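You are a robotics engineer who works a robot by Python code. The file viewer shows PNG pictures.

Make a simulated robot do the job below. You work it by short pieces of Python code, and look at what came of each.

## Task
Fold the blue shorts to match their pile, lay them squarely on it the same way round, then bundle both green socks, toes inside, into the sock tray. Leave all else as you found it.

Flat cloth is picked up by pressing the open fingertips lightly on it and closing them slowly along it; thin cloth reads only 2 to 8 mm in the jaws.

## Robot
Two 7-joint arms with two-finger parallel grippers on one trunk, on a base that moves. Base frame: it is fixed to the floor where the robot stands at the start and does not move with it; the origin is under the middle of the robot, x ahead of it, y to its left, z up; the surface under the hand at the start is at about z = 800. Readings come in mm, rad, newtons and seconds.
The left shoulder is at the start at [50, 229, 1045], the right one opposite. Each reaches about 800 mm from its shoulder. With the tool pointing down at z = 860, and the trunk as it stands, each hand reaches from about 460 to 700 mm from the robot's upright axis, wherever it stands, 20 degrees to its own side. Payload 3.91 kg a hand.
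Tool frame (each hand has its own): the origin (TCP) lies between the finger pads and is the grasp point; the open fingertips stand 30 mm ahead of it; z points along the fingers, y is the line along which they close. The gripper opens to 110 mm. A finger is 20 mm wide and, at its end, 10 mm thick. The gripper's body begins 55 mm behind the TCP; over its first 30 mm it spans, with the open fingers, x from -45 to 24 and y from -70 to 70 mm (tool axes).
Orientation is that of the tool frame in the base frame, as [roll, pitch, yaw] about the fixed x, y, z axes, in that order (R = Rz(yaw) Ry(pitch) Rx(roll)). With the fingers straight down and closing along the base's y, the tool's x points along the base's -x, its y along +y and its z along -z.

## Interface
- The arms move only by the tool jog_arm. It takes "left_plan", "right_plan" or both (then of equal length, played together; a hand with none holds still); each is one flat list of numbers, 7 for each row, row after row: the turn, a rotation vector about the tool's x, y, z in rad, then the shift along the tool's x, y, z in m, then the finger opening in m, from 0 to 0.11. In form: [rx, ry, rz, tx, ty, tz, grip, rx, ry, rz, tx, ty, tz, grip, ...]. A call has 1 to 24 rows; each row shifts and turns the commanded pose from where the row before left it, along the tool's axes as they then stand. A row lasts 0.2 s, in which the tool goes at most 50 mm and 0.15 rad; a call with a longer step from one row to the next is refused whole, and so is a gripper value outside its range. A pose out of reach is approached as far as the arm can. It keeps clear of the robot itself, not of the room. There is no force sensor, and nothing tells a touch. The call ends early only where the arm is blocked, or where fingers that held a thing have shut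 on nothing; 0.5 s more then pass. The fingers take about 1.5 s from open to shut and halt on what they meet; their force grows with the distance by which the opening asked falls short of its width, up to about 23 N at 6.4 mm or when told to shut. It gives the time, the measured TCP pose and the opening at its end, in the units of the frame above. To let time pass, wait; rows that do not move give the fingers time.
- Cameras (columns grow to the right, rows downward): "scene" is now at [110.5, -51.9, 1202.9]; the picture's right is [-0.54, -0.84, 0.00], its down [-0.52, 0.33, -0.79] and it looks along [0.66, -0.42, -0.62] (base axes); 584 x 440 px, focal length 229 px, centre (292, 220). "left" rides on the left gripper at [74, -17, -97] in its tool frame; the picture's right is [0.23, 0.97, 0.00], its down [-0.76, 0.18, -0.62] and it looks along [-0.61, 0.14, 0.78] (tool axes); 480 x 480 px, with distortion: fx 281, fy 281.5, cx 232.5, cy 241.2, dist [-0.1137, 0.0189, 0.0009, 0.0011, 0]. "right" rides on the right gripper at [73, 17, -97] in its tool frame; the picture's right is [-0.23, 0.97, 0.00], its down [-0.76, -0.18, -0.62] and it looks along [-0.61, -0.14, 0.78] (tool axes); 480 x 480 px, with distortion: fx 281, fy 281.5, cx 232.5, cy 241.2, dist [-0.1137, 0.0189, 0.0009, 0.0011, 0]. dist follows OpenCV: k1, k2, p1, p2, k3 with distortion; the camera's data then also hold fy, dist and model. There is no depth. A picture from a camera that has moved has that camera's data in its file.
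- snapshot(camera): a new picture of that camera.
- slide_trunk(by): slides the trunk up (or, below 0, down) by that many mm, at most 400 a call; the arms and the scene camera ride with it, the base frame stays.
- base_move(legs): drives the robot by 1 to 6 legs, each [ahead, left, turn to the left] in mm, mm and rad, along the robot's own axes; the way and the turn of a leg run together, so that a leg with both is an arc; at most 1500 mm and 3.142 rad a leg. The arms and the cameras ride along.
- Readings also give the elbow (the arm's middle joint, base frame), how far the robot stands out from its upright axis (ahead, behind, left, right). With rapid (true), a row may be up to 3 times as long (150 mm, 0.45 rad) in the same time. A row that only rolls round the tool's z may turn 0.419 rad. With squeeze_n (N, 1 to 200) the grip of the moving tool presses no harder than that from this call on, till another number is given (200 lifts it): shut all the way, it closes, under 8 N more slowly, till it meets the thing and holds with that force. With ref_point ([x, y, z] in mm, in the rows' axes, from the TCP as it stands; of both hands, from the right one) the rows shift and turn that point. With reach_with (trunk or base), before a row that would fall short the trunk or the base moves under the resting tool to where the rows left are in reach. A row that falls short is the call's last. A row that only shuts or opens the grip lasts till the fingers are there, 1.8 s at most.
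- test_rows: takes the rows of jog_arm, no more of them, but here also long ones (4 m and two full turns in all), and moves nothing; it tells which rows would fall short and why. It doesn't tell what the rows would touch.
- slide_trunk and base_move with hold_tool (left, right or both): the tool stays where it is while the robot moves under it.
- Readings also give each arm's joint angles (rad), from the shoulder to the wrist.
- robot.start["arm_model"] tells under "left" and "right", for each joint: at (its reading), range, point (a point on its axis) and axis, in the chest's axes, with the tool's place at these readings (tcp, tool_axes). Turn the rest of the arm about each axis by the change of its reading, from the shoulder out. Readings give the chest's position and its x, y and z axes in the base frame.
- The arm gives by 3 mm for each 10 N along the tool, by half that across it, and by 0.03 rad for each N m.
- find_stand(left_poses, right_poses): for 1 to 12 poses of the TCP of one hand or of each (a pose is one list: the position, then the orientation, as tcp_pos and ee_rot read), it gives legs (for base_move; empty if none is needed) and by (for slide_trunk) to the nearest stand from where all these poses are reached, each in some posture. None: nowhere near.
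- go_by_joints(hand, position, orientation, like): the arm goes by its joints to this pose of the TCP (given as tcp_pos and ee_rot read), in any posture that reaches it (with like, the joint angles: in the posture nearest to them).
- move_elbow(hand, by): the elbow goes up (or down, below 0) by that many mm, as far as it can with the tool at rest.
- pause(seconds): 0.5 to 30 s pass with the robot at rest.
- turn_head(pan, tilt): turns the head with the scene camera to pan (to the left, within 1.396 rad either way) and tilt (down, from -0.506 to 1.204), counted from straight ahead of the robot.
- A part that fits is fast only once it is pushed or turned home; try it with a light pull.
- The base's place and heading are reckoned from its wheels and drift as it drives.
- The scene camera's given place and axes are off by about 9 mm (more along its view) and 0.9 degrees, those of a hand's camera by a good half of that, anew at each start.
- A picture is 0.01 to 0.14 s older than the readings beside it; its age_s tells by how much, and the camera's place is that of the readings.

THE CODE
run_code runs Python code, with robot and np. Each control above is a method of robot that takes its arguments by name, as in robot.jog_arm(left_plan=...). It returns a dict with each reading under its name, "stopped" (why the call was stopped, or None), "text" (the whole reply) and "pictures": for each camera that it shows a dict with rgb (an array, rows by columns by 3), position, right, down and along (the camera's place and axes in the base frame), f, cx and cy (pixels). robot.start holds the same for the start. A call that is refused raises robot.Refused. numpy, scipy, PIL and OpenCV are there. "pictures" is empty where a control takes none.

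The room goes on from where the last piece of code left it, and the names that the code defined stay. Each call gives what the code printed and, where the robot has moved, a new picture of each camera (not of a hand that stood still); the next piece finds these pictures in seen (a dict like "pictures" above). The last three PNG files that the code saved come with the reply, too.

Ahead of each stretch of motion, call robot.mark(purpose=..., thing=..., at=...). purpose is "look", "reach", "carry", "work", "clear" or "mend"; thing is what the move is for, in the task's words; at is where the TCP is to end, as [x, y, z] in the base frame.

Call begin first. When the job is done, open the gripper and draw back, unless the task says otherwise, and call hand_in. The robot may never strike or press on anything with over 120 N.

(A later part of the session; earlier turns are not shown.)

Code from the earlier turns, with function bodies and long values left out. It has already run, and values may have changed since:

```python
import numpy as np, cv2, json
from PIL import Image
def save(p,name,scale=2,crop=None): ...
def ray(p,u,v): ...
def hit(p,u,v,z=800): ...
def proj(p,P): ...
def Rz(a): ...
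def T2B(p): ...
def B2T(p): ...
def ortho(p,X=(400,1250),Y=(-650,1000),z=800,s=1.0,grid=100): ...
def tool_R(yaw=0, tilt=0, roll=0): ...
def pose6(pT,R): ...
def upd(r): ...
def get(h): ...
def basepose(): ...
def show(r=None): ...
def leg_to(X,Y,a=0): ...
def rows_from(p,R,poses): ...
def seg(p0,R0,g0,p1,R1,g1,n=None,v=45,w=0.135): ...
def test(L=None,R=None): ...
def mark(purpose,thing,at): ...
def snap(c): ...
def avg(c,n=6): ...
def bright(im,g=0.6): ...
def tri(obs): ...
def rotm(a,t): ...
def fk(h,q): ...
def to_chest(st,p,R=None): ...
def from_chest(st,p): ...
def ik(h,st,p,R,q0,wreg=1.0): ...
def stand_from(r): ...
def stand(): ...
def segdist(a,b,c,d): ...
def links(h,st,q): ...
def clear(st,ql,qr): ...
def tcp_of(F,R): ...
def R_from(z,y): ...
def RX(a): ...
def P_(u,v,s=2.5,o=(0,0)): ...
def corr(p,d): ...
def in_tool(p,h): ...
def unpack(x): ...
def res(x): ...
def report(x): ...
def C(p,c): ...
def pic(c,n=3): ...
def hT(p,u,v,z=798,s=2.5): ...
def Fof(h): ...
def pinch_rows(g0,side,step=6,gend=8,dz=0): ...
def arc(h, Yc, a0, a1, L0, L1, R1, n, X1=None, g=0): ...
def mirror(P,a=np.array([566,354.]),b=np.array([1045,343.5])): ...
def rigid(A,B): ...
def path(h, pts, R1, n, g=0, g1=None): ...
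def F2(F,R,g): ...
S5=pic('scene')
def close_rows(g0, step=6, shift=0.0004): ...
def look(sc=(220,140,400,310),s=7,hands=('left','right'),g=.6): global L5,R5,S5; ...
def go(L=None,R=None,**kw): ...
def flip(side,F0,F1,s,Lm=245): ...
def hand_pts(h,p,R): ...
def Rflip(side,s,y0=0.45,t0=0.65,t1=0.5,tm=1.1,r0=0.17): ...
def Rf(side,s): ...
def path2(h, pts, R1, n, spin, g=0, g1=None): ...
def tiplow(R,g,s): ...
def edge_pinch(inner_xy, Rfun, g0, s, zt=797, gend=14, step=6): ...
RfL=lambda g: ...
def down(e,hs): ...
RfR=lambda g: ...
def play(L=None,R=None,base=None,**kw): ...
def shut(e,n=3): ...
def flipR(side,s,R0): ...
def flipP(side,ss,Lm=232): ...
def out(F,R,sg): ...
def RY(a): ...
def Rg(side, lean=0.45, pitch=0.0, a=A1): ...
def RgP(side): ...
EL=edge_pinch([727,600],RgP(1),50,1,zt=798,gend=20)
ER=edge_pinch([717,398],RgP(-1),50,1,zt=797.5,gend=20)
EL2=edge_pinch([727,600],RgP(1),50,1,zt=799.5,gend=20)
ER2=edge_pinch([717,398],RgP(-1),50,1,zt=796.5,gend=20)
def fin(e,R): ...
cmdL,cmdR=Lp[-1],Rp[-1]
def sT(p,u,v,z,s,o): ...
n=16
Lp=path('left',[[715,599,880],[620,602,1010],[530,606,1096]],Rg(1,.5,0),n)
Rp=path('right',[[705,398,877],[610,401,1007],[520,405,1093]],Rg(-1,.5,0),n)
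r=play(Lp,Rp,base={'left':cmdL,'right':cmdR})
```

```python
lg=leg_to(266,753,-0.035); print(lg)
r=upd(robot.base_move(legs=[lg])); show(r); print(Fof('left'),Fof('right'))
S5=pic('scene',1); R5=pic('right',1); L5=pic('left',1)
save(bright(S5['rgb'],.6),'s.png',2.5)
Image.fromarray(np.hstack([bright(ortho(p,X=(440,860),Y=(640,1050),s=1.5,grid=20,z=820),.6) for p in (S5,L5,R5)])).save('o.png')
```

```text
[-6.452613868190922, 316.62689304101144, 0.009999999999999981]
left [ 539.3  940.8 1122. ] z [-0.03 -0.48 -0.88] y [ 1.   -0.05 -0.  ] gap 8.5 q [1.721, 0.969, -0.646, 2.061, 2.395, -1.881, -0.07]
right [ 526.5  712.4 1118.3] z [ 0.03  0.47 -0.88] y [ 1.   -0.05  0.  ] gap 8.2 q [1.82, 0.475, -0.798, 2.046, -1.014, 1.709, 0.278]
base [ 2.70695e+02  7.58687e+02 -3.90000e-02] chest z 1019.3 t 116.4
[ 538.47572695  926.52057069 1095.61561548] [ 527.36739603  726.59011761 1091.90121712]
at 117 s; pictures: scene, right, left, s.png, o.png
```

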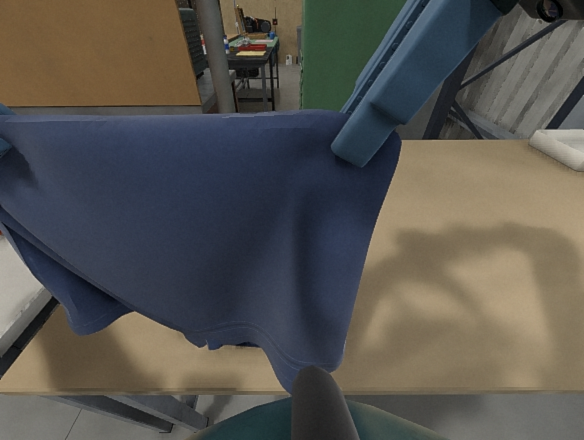

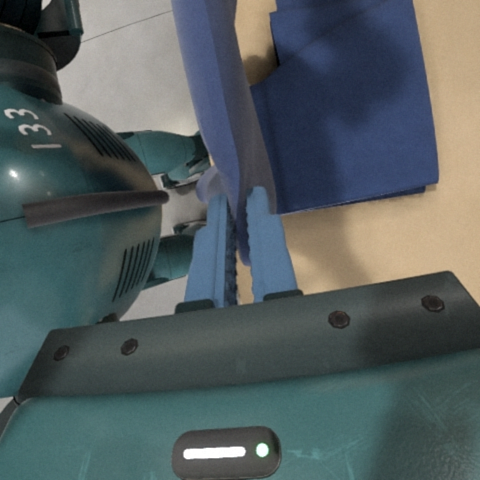

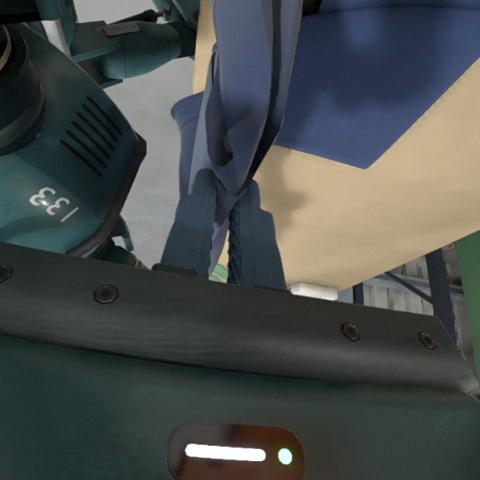

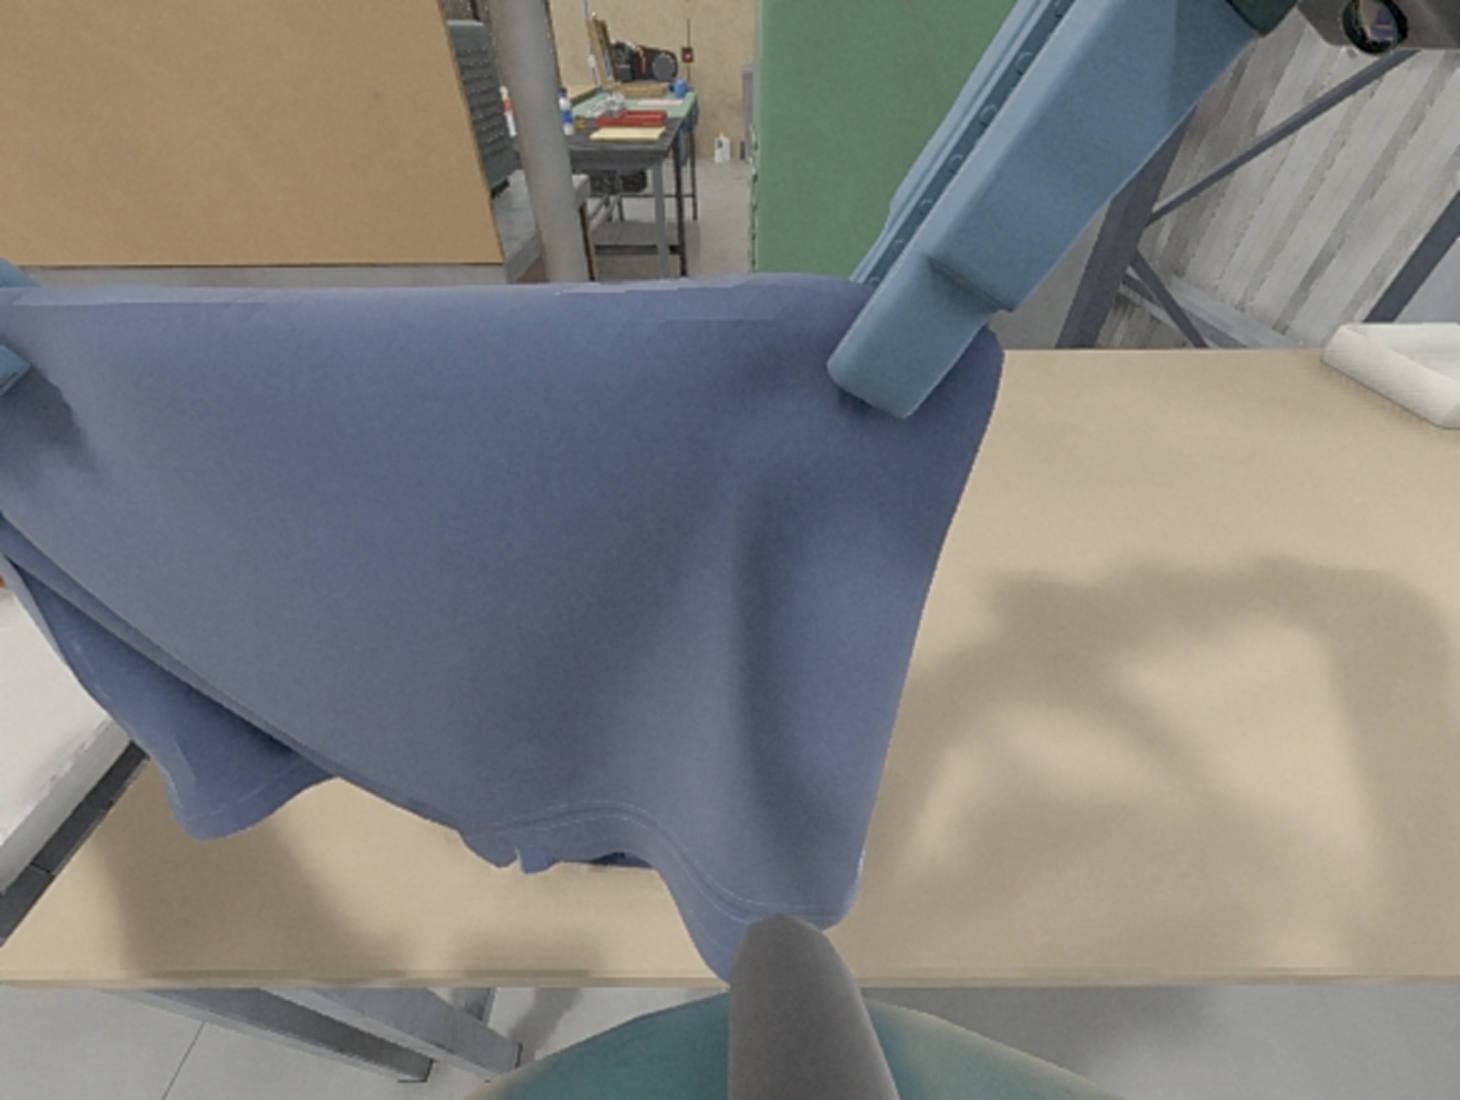

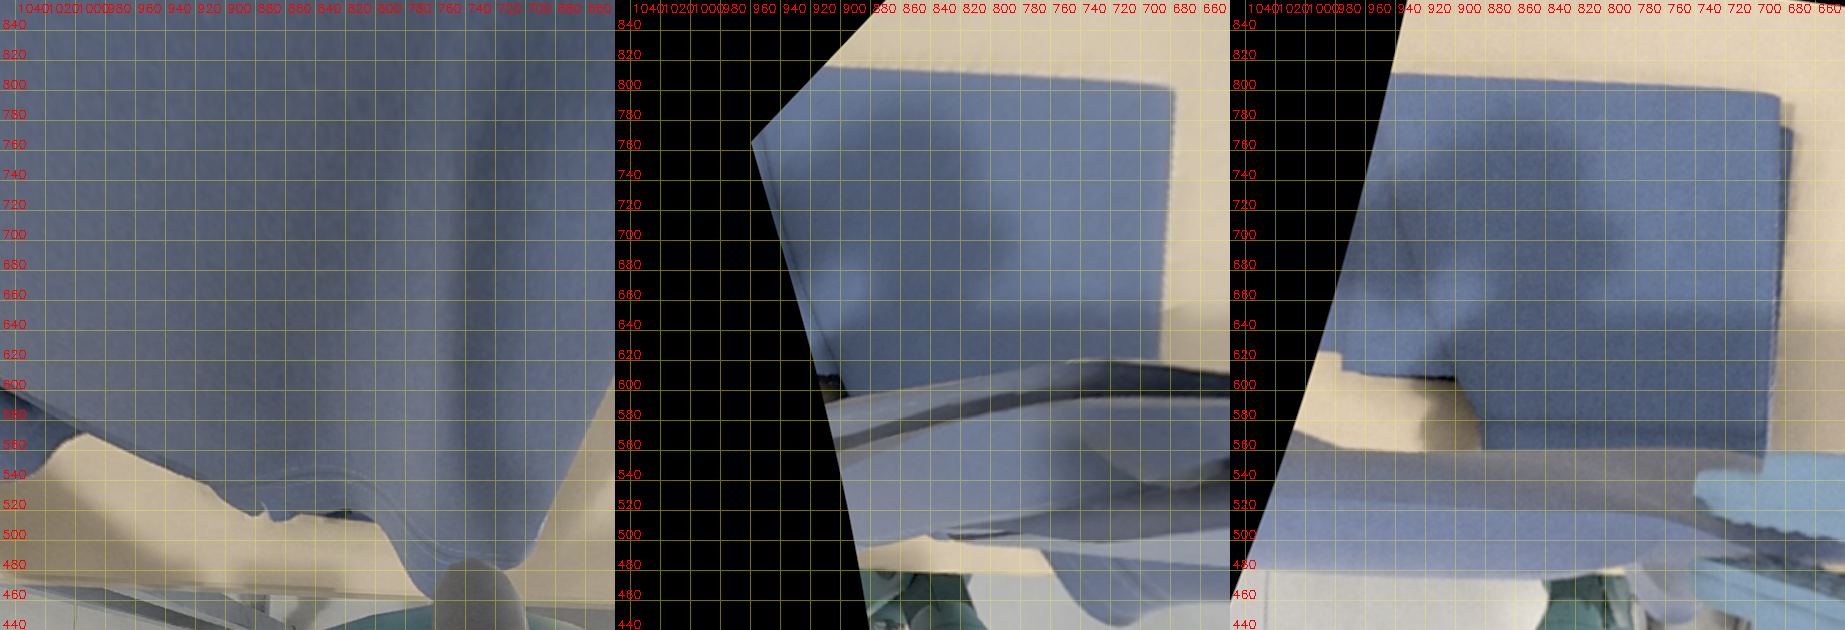

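```python
d=np.array([14,200.5,3.5])
ptsR=[np.array(p,float) for p in([515,735,1066],[598,733,985],[688,731,900],[758,729,846])]
n=20
Rp=path('right',ptsR,Rg(-1,.45,.35,a=-0.07),n); Lp=path('left',[p+d for p in ptsR],Rg(1,.45,.35,a=-0.07),n)
mark('carry','blue shorts',tcp_of([788,929,839],Rg(1,.45,.35)))
r=go(Lp,Rp)
look((110,150,410,400),4.5)
Image.fromarray(np.hstack([bright(ortho(p,X=(440,860),Y=(640,1050),s=1.5,grid=20,z=826),.6) for p in (S5,L5,R5)])).save('o.png')
```

```text
left [780.8 942.4 876. ] z [-0.34 -0.41 -0.84] y [ 0.94 -0.06 -0.34] gap 8.6 q [1.321, 0.663, -1.07, 1.248, 1.854, -1.868, -0.855]
right [766.1 715.9 872.9] z [-0.28  0.45 -0.85] y [ 0.94 -0.06 -0.34] gap 8.6 q [1.347, 0.325, -1.138, 1.244, -1.351, 1.669, -0.532]
base [ 2.70618e+02  7.58872e+02 -3.90000e-02] chest z 1019.9 t 121.8
F [770.6 930.  850.7] [757.8 729.6 847.5]
at 124 s; pictures: scene, right, left, a.png, s.png, o.png
```

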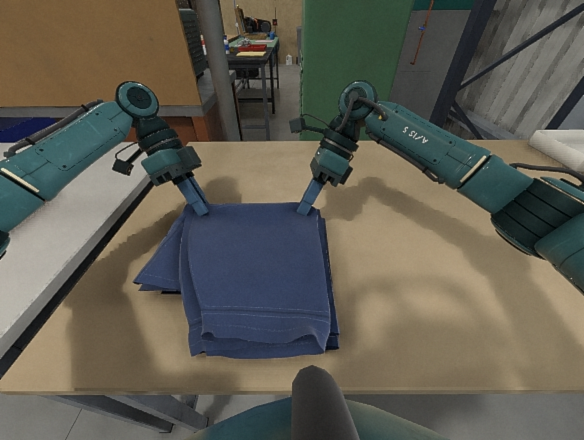

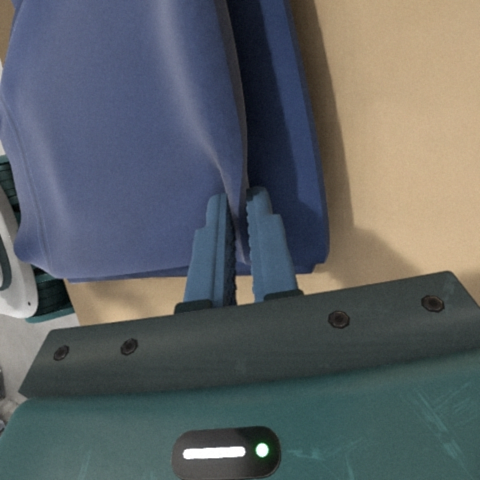

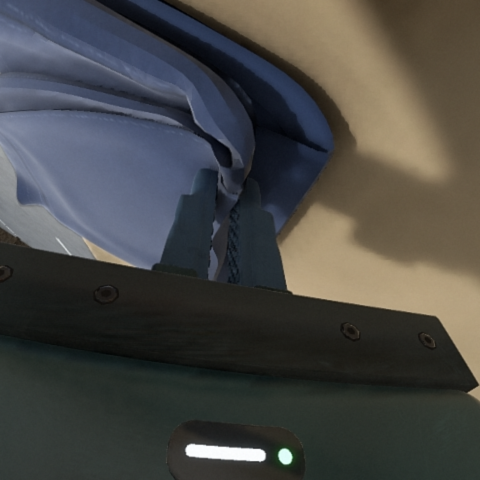

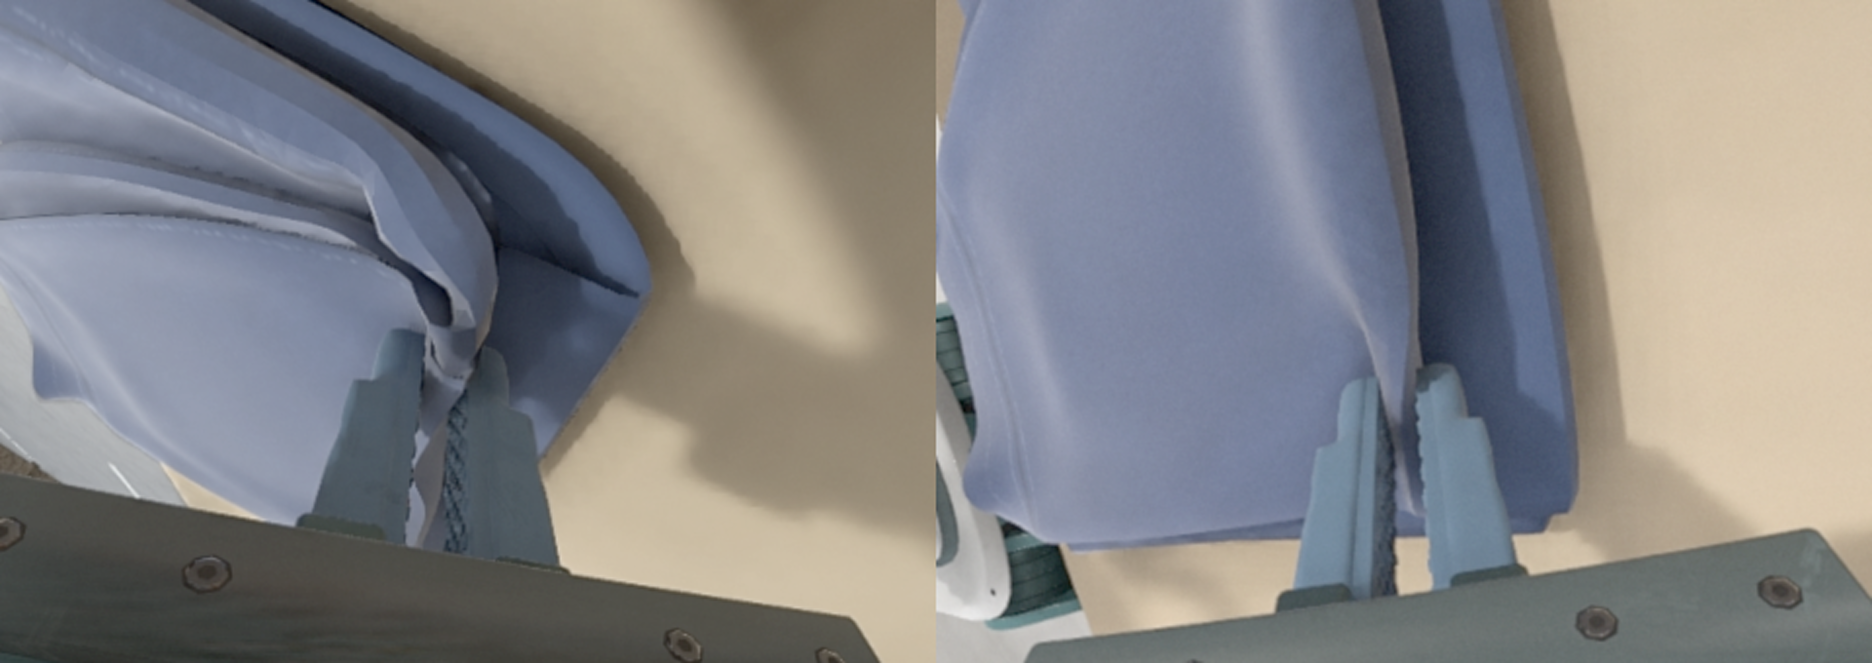

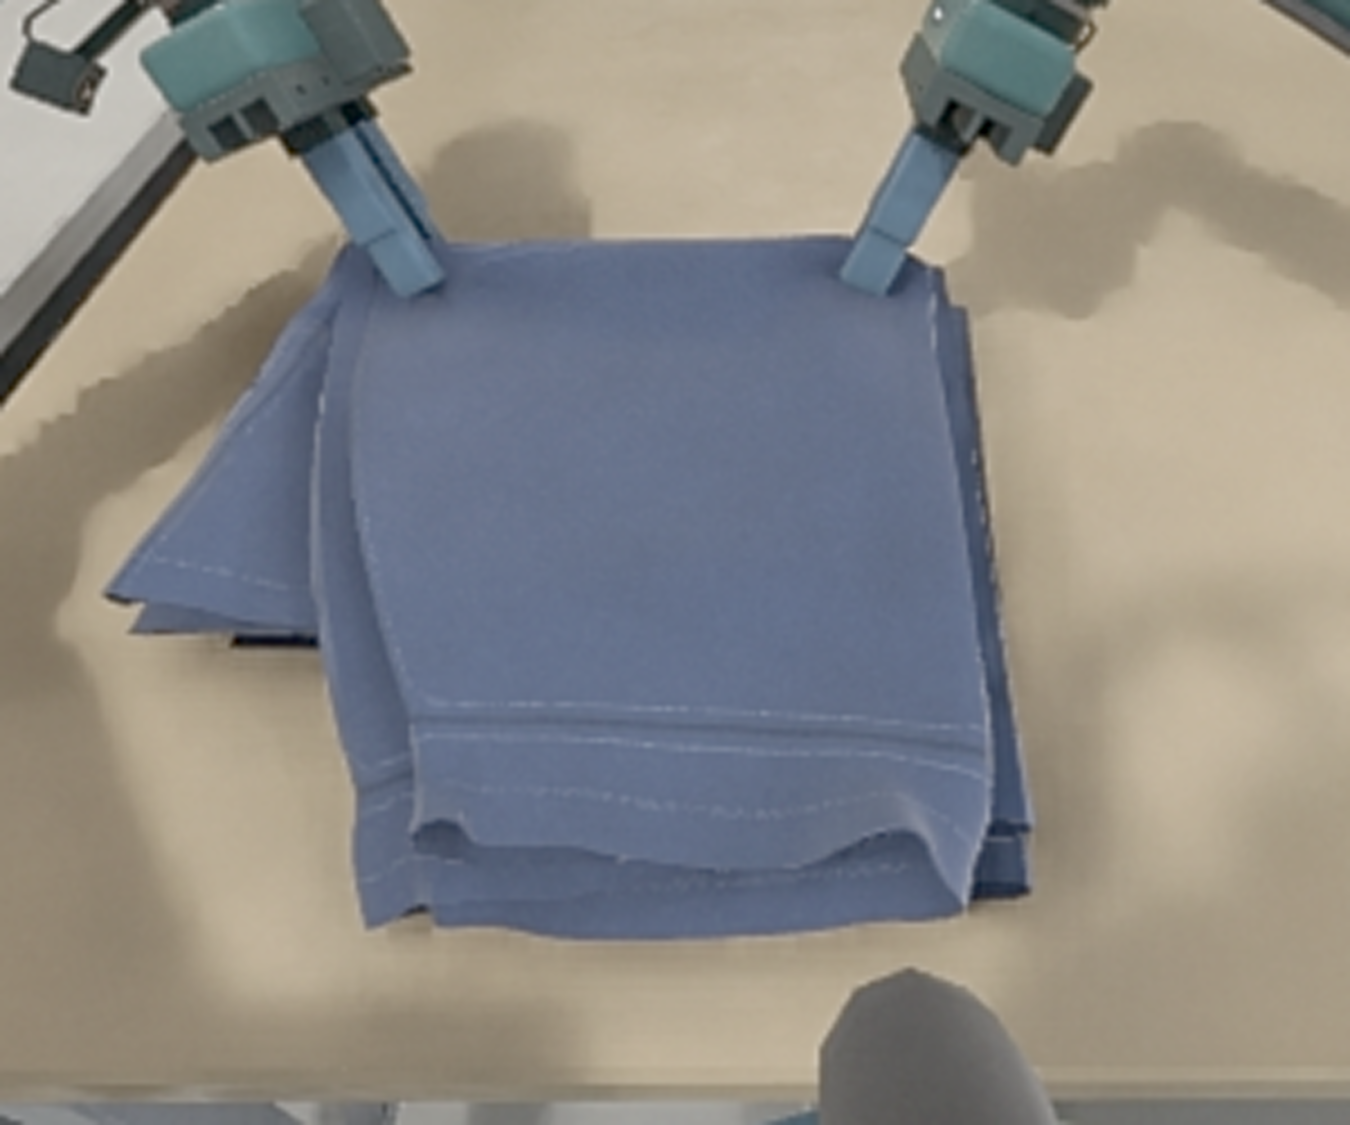

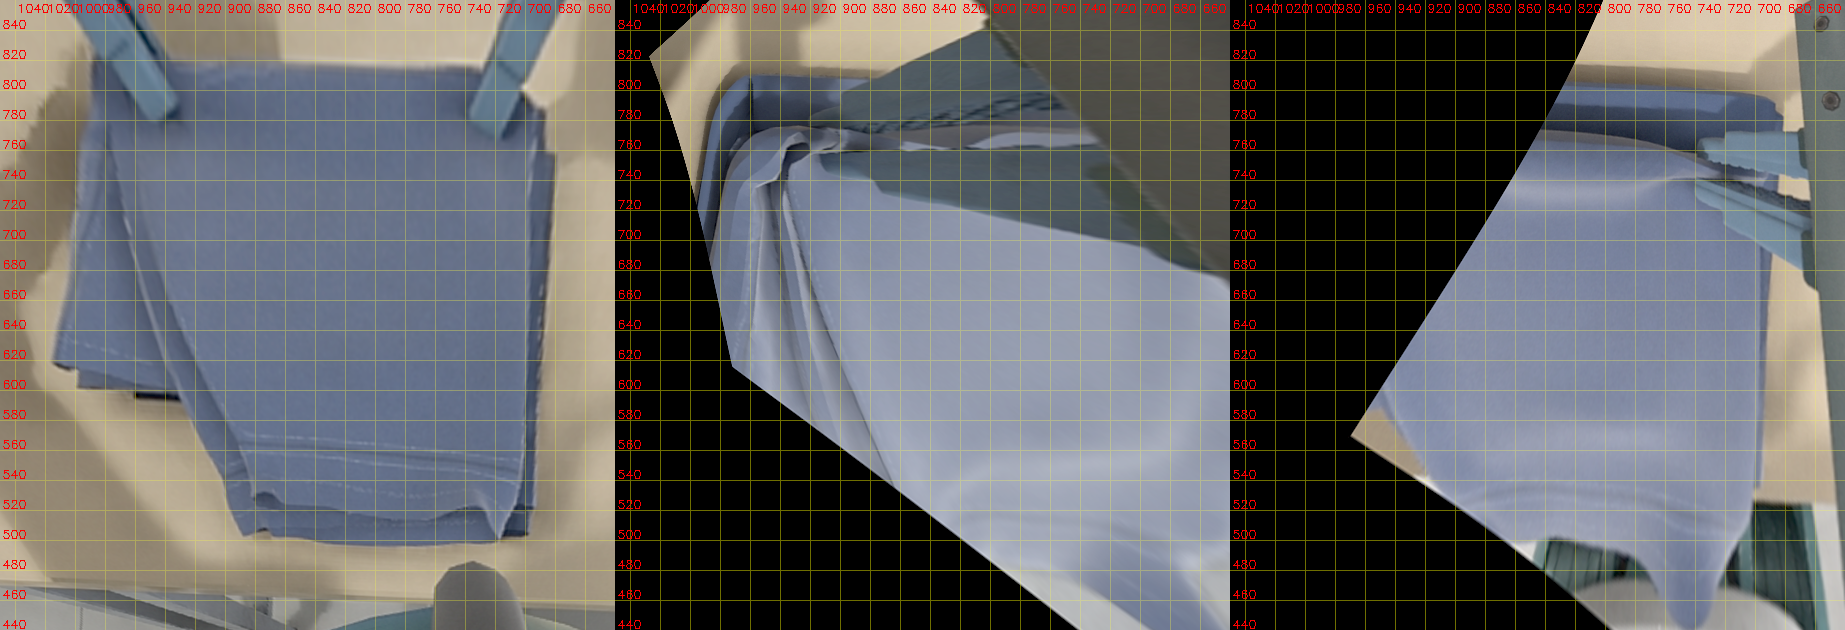

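```python
RlP,RrP=Rg(1,.45,.38,a=-0.065),Rg(-1,.45,.38,a=-0.065)
FLp=np.array([790,923,840.]); FRp=np.array([778,722,837.])
def rel(F,R): return [F2(F,R,0),F2(F+[4,0,0],R,18),F2(F+[10,0,1],R,26),F2(F+[22,0,2],R,26),F2(F+[36,0,3],R,26),F2(F+[46,0,14],R,26),F2(F+[46,0,45],R,30),F2(F+[30,0,80],R,30)]
Lp=path('left',[FLp],RlP,3)+rel(FLp,RlP); Rp=path('right',[FRp],RrP,3)+rel(FRp,RrP)
mark('carry','blue shorts',Lp[2][0])
print(test(Lp,Rp))
```

```text
every row is in reach
at 124 s; pictures: scene
```

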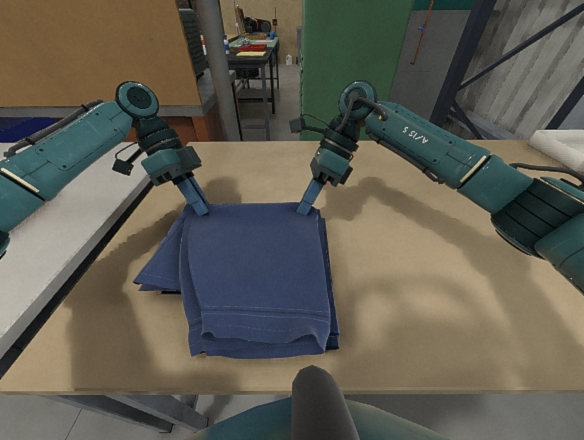

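```python
r=go(Lp,Rp)
look((110,150,410,400),4.5)
Image.fromarray(np.hstack([bright(ortho(p,X=(440,860),Y=(640,1050),s=1.5,grid=20,z=826),.6) for p in (S5,L5,R5)])).save('o.png')
```

```text
left [831.9 935.  943.8] z [-0.36 -0.41 -0.84] y [ 0.93 -0.07 -0.37] gap 29.9 q [1.583, 0.452, -1.213, 0.791, 1.913, -1.995, -1.0]
right [818.1 707.8 940.1] z [-0.31  0.46 -0.83] y [ 0.92 -0.06 -0.38] gap 30.2 q [1.543, 0.15, -1.119, 0.785, -1.307, 1.84, -0.703]
base [ 2.70711e+02  7.58910e+02 -3.90000e-02] chest z 1019.3 t 126.6
F [821.  922.7 918.7] [808.9 721.6 915.1]
at 127 s; pictures: scene, right, left, a.png, s.png, o.png
```

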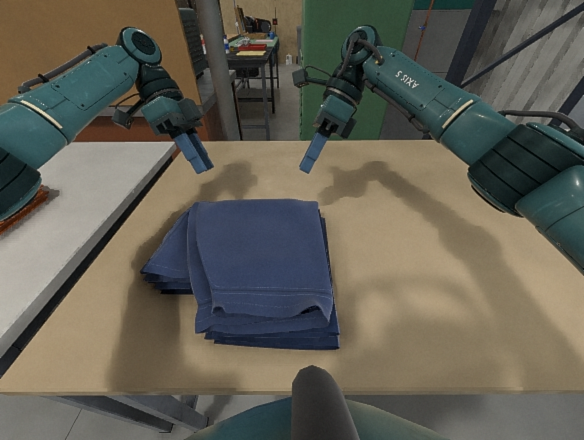

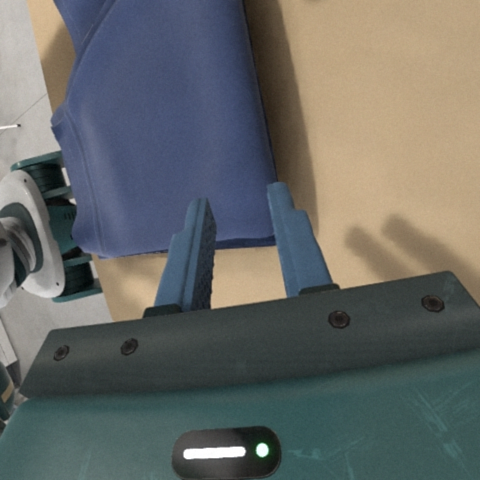

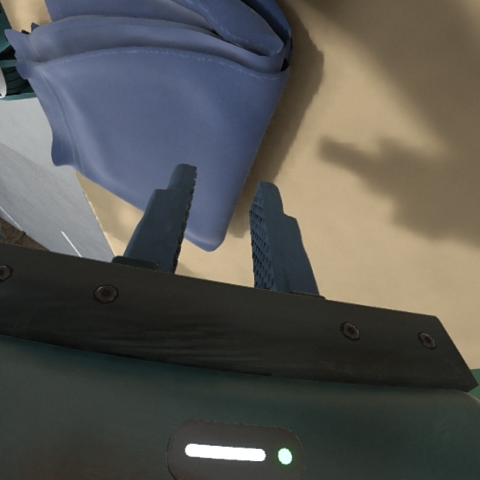

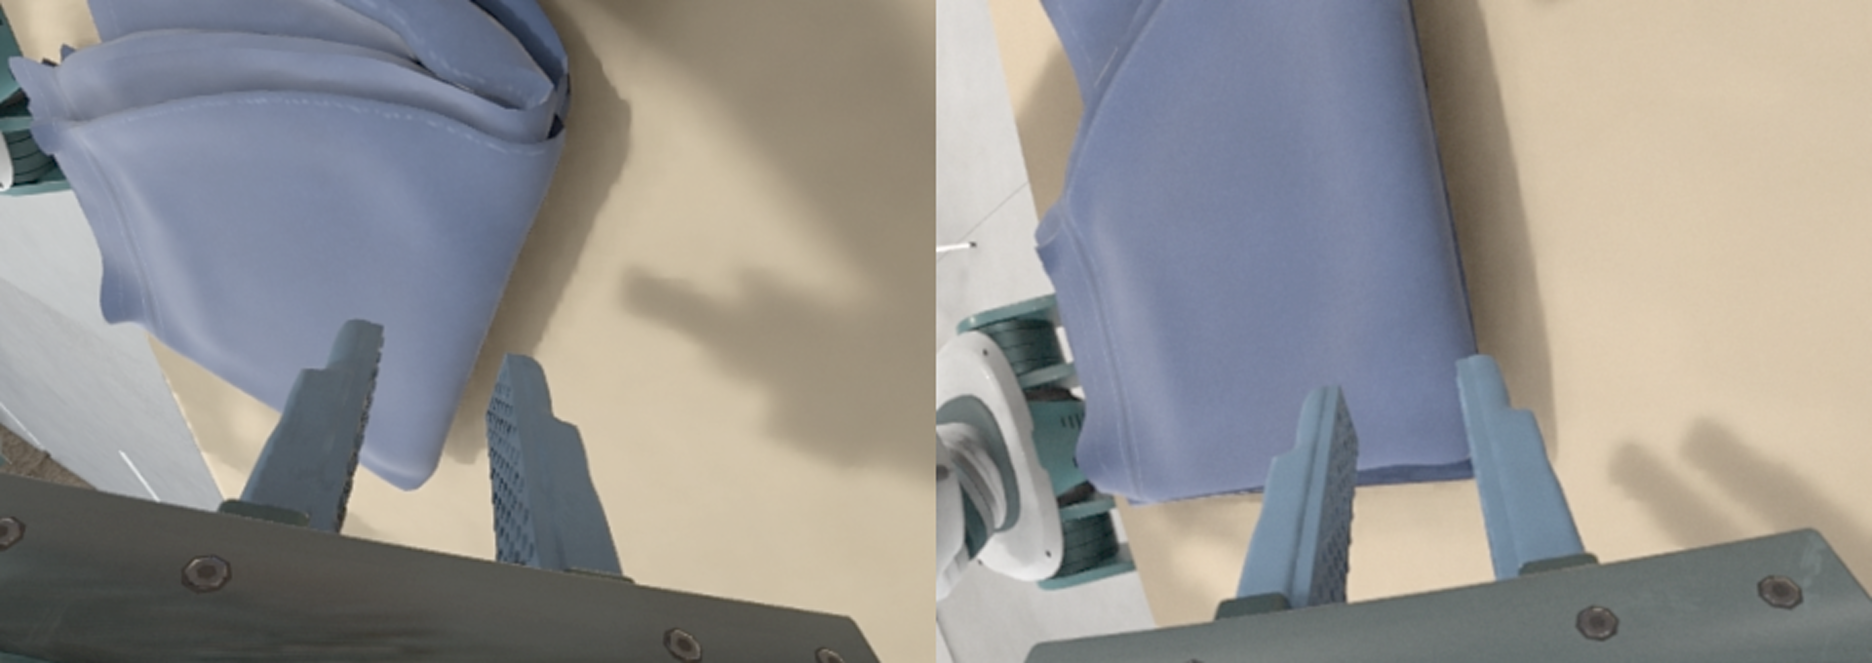

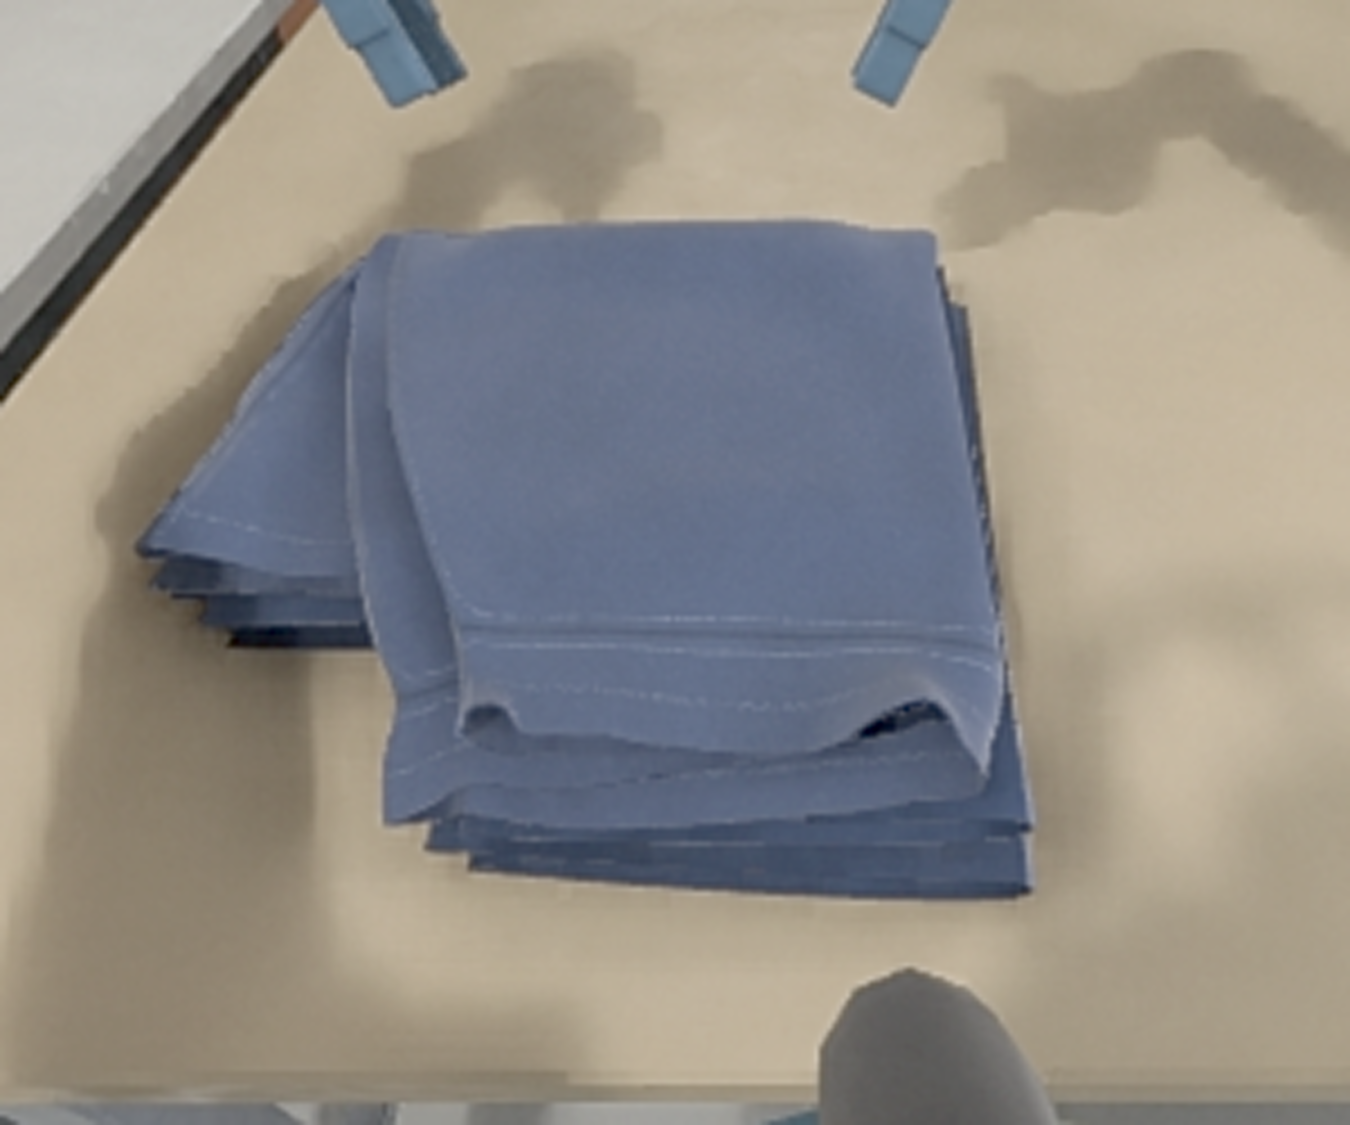

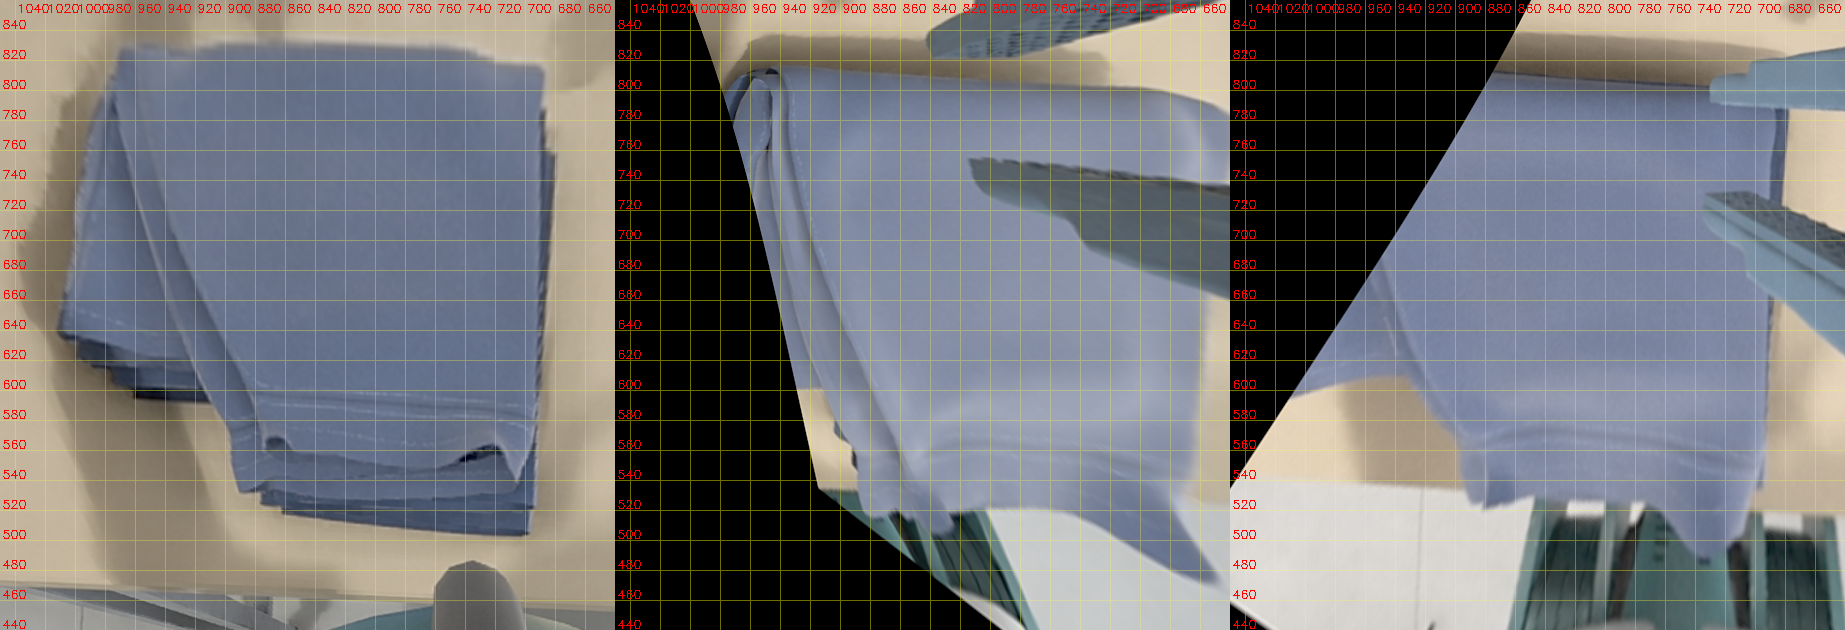

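```python
Spile=S5
mark('reach','green socks',[800,-150,940])
lg=leg_to(243,-120,-0.03); print(lg)
r=upd(robot.base_move(legs=[lg])); show(r)
S5=pic('scene',5); R5=pic('right'); L5=pic('left')
save(bright(S5['rgb'],.8),'s.png',2.5)
Image.fromarray(np.hstack([bright(ortho(p,X=(480,1180),Y=(-560,40),s=1.5,grid=50,z=802),.8) for p in (S5,R5)])).save('o.png')
```

```text
[2.6221775667706058, -879.3461969941034, 0.00899999999999998]
left [805.4  59.6 943.8] z [-0.36 -0.41 -0.84] y [ 0.93 -0.07 -0.37] gap 29.9 q [1.583, 0.452, -1.211, 0.791, 1.909, -1.993, -1.0]
right [ 790.6 -167.6  940.4] z [-0.31  0.46 -0.83] y [ 0.92 -0.07 -0.37] gap 30.2 q [1.543, 0.15, -1.121, 0.787, -1.307, 1.84, -0.703]
base [ 2.42400e+02 -1.11834e+02 -4.60000e-02] chest z 1019.2 t 134.4
at 134 s; pictures: scene, right, left, s.png, o.png
```

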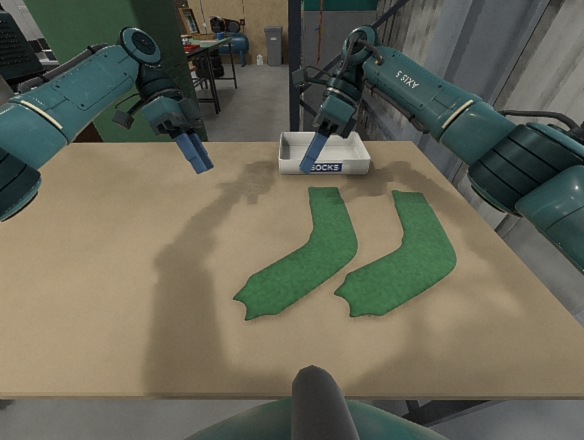

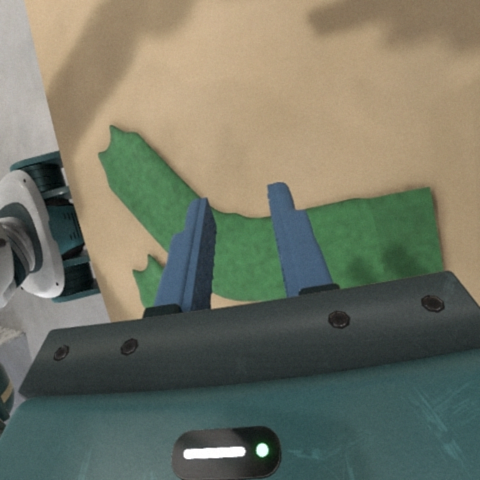

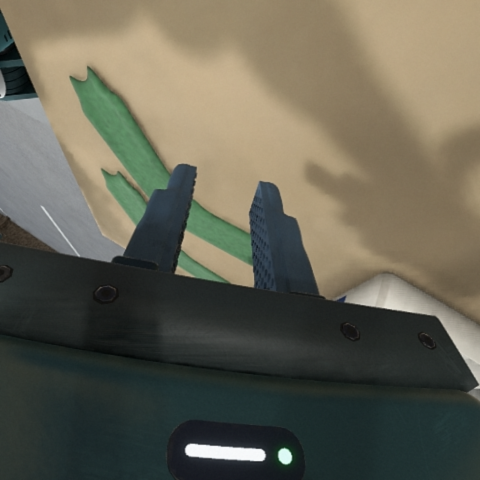

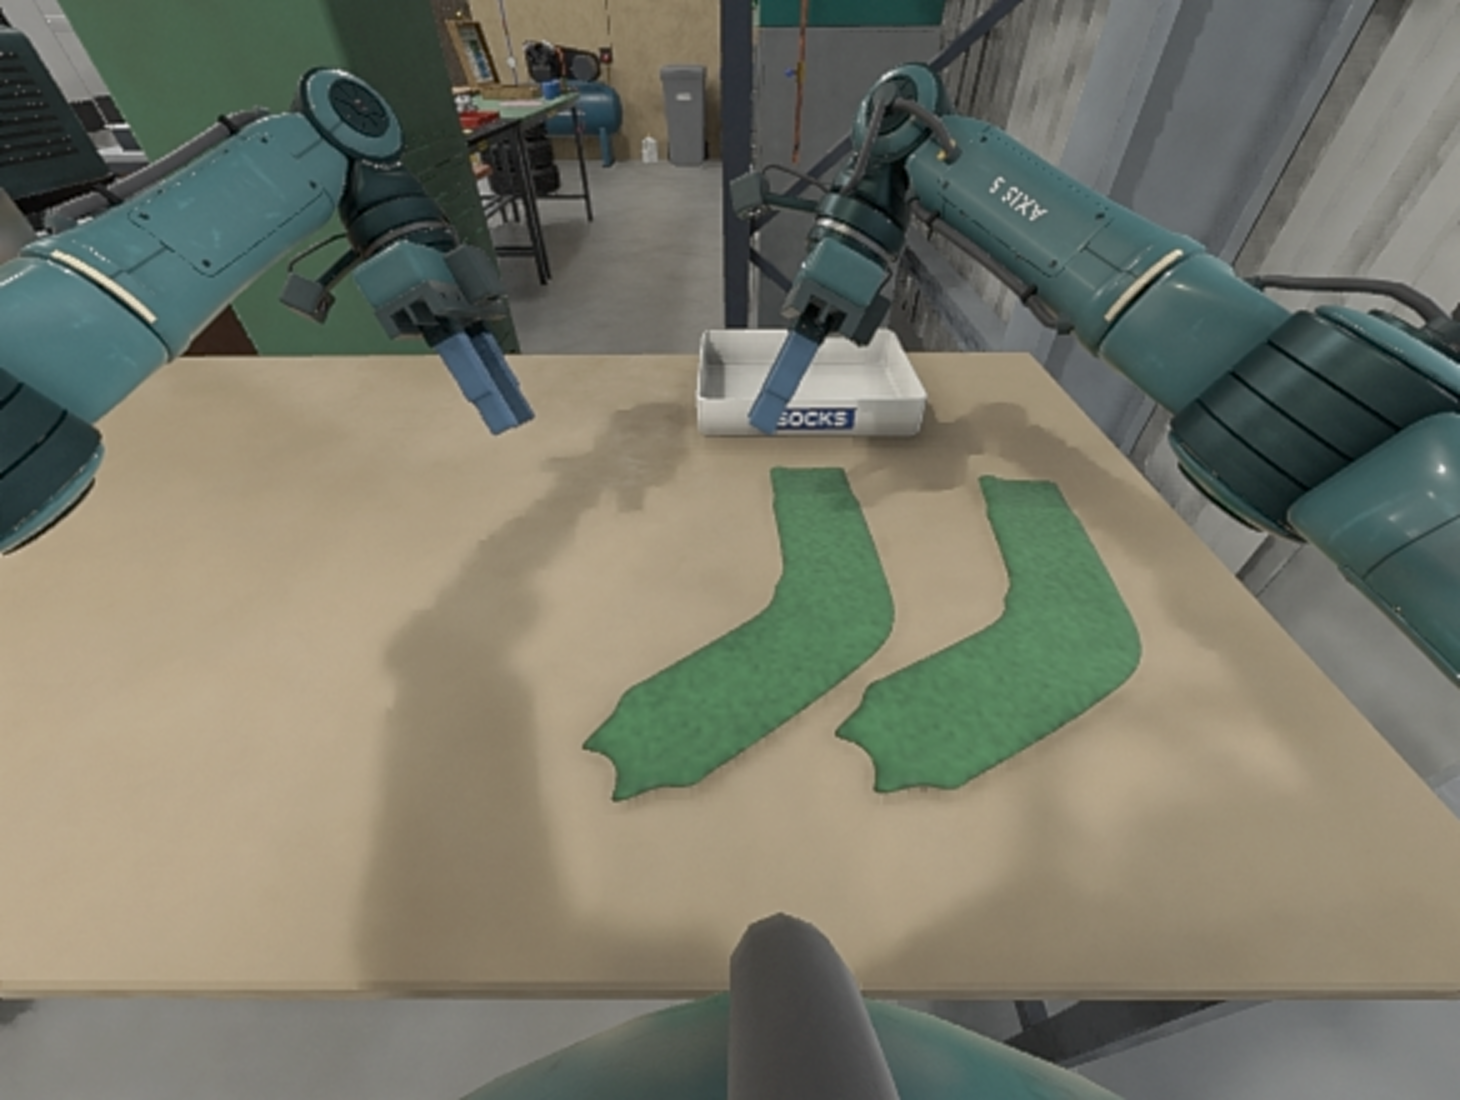

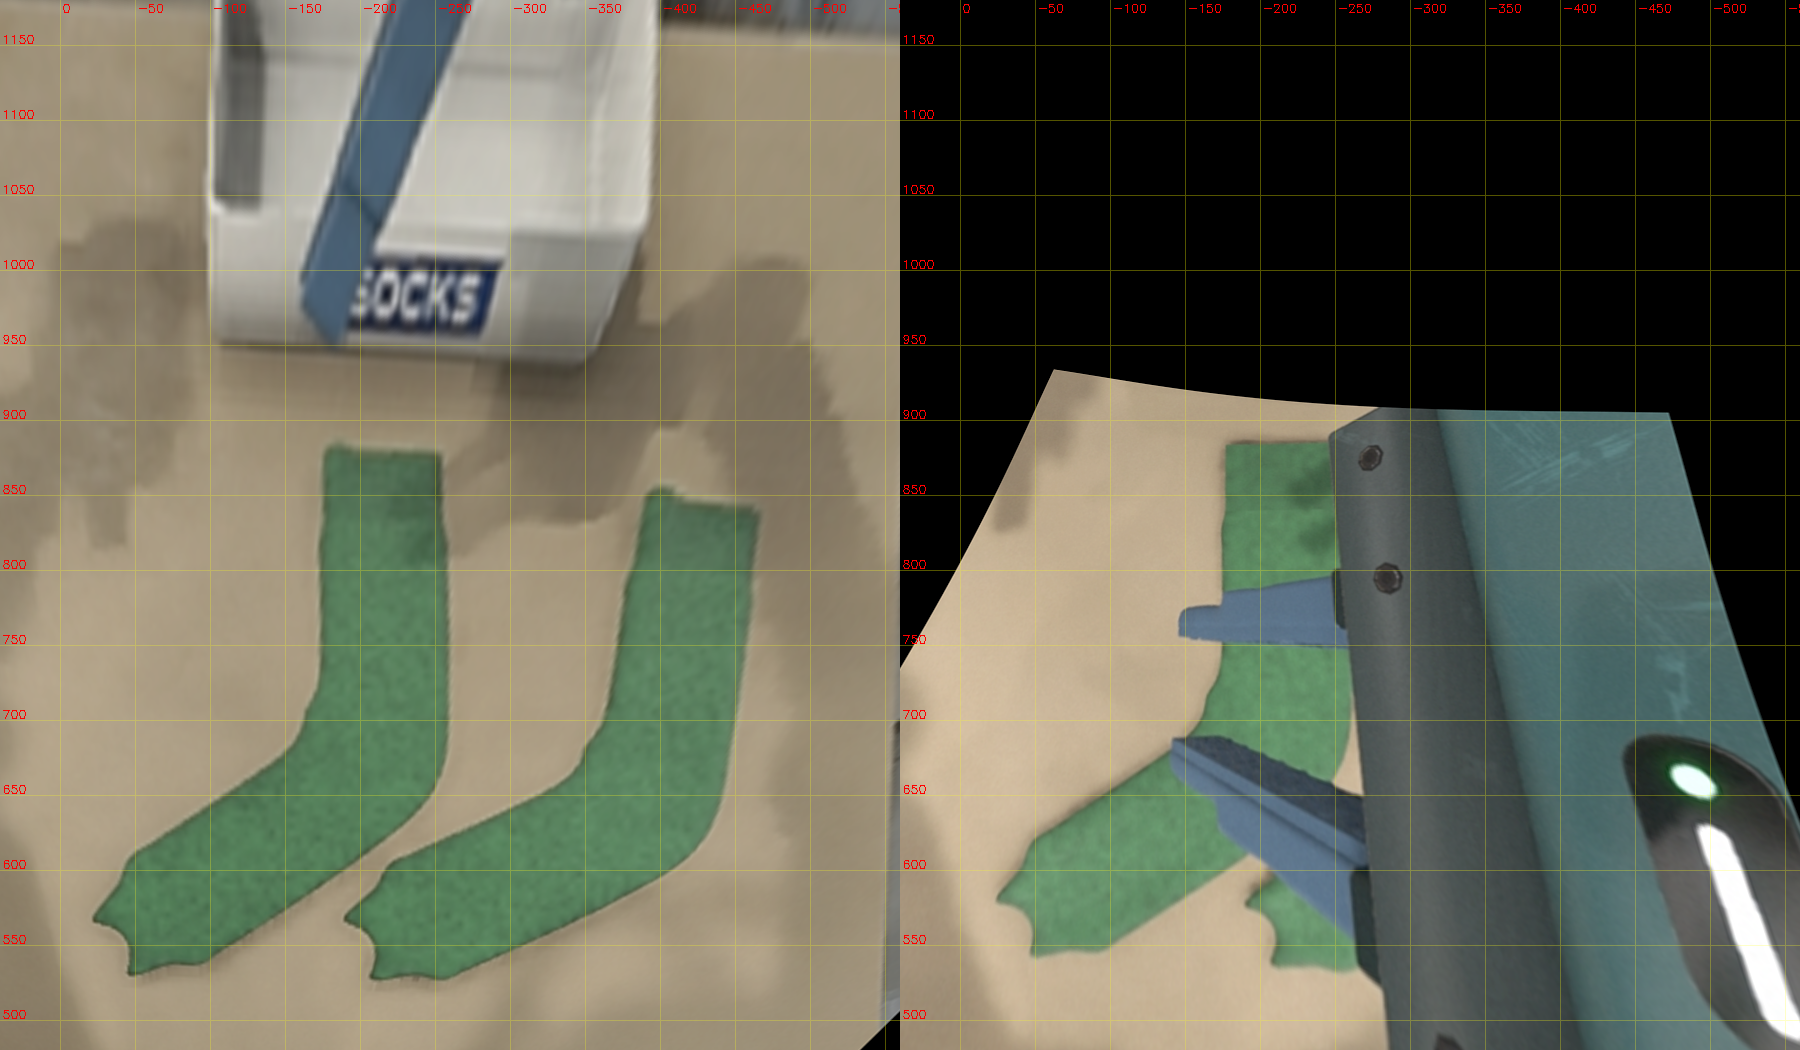

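```python
Ssock=S5
RlS=tool_R(-1.116,0,-0.12); RrS=tool_R(-0.17,0.25,-0.12)
n=12
Lp=path('left',[[680,-110,905],[605,-225,868]],RlS,n,g=50); Rp=path('right',[[825,-300,905],[835,-392,868]],RrS,n,g=50)
for a,b in list(zip(Lp,Rp))[::2]:
    A=hand_pts('left',*a[:2]);B=hand_pts('right',*b[:2]); print(round(np.linalg.norm(A[:,None]-B[None],axis=2).min()),end=' ')
mark('reach','green socks',Lp[-1][0])
r=go(Lp,Rp)
look((200,130,500,350),4.5,g=.75)
Image.fromarray(np.hstack([bright(ortho(L5,X=(480,730),Y=(-380,-80),s=3,grid=20,z=802),.75),bright(ortho(R5,X=(700,950),Y=(-530,-230),s=3,grid=20,z=802),.75)])).save('o.png')
```

```text
151 126 105 91 86 84 left [ 607.8 -222.9  897.6] z [-0.11 -0.05 -0.99] y [ 0.89  0.44 -0.12] gap 49.9 q [1.693, 0.016, -1.494, 1.536, 1.799, -1.602, 0.466]
right [ 828.  -386.9  896.3] z [ 0.23 -0.16 -0.96] y [ 0.19  0.97 -0.11] gap 50.2 q [1.648, 0.628, -1.504, 1.318, -1.801, 1.606, -2.332]
base [ 2.42416e+02 -1.11611e+02 -4.60000e-02] chest z 1019.6 t 137.2
F [ 604.5 -224.4  867.8] [ 834.8 -391.5  867.5]
at 137 s; pictures: scene, right, left, a.png, s.png, o.png
```

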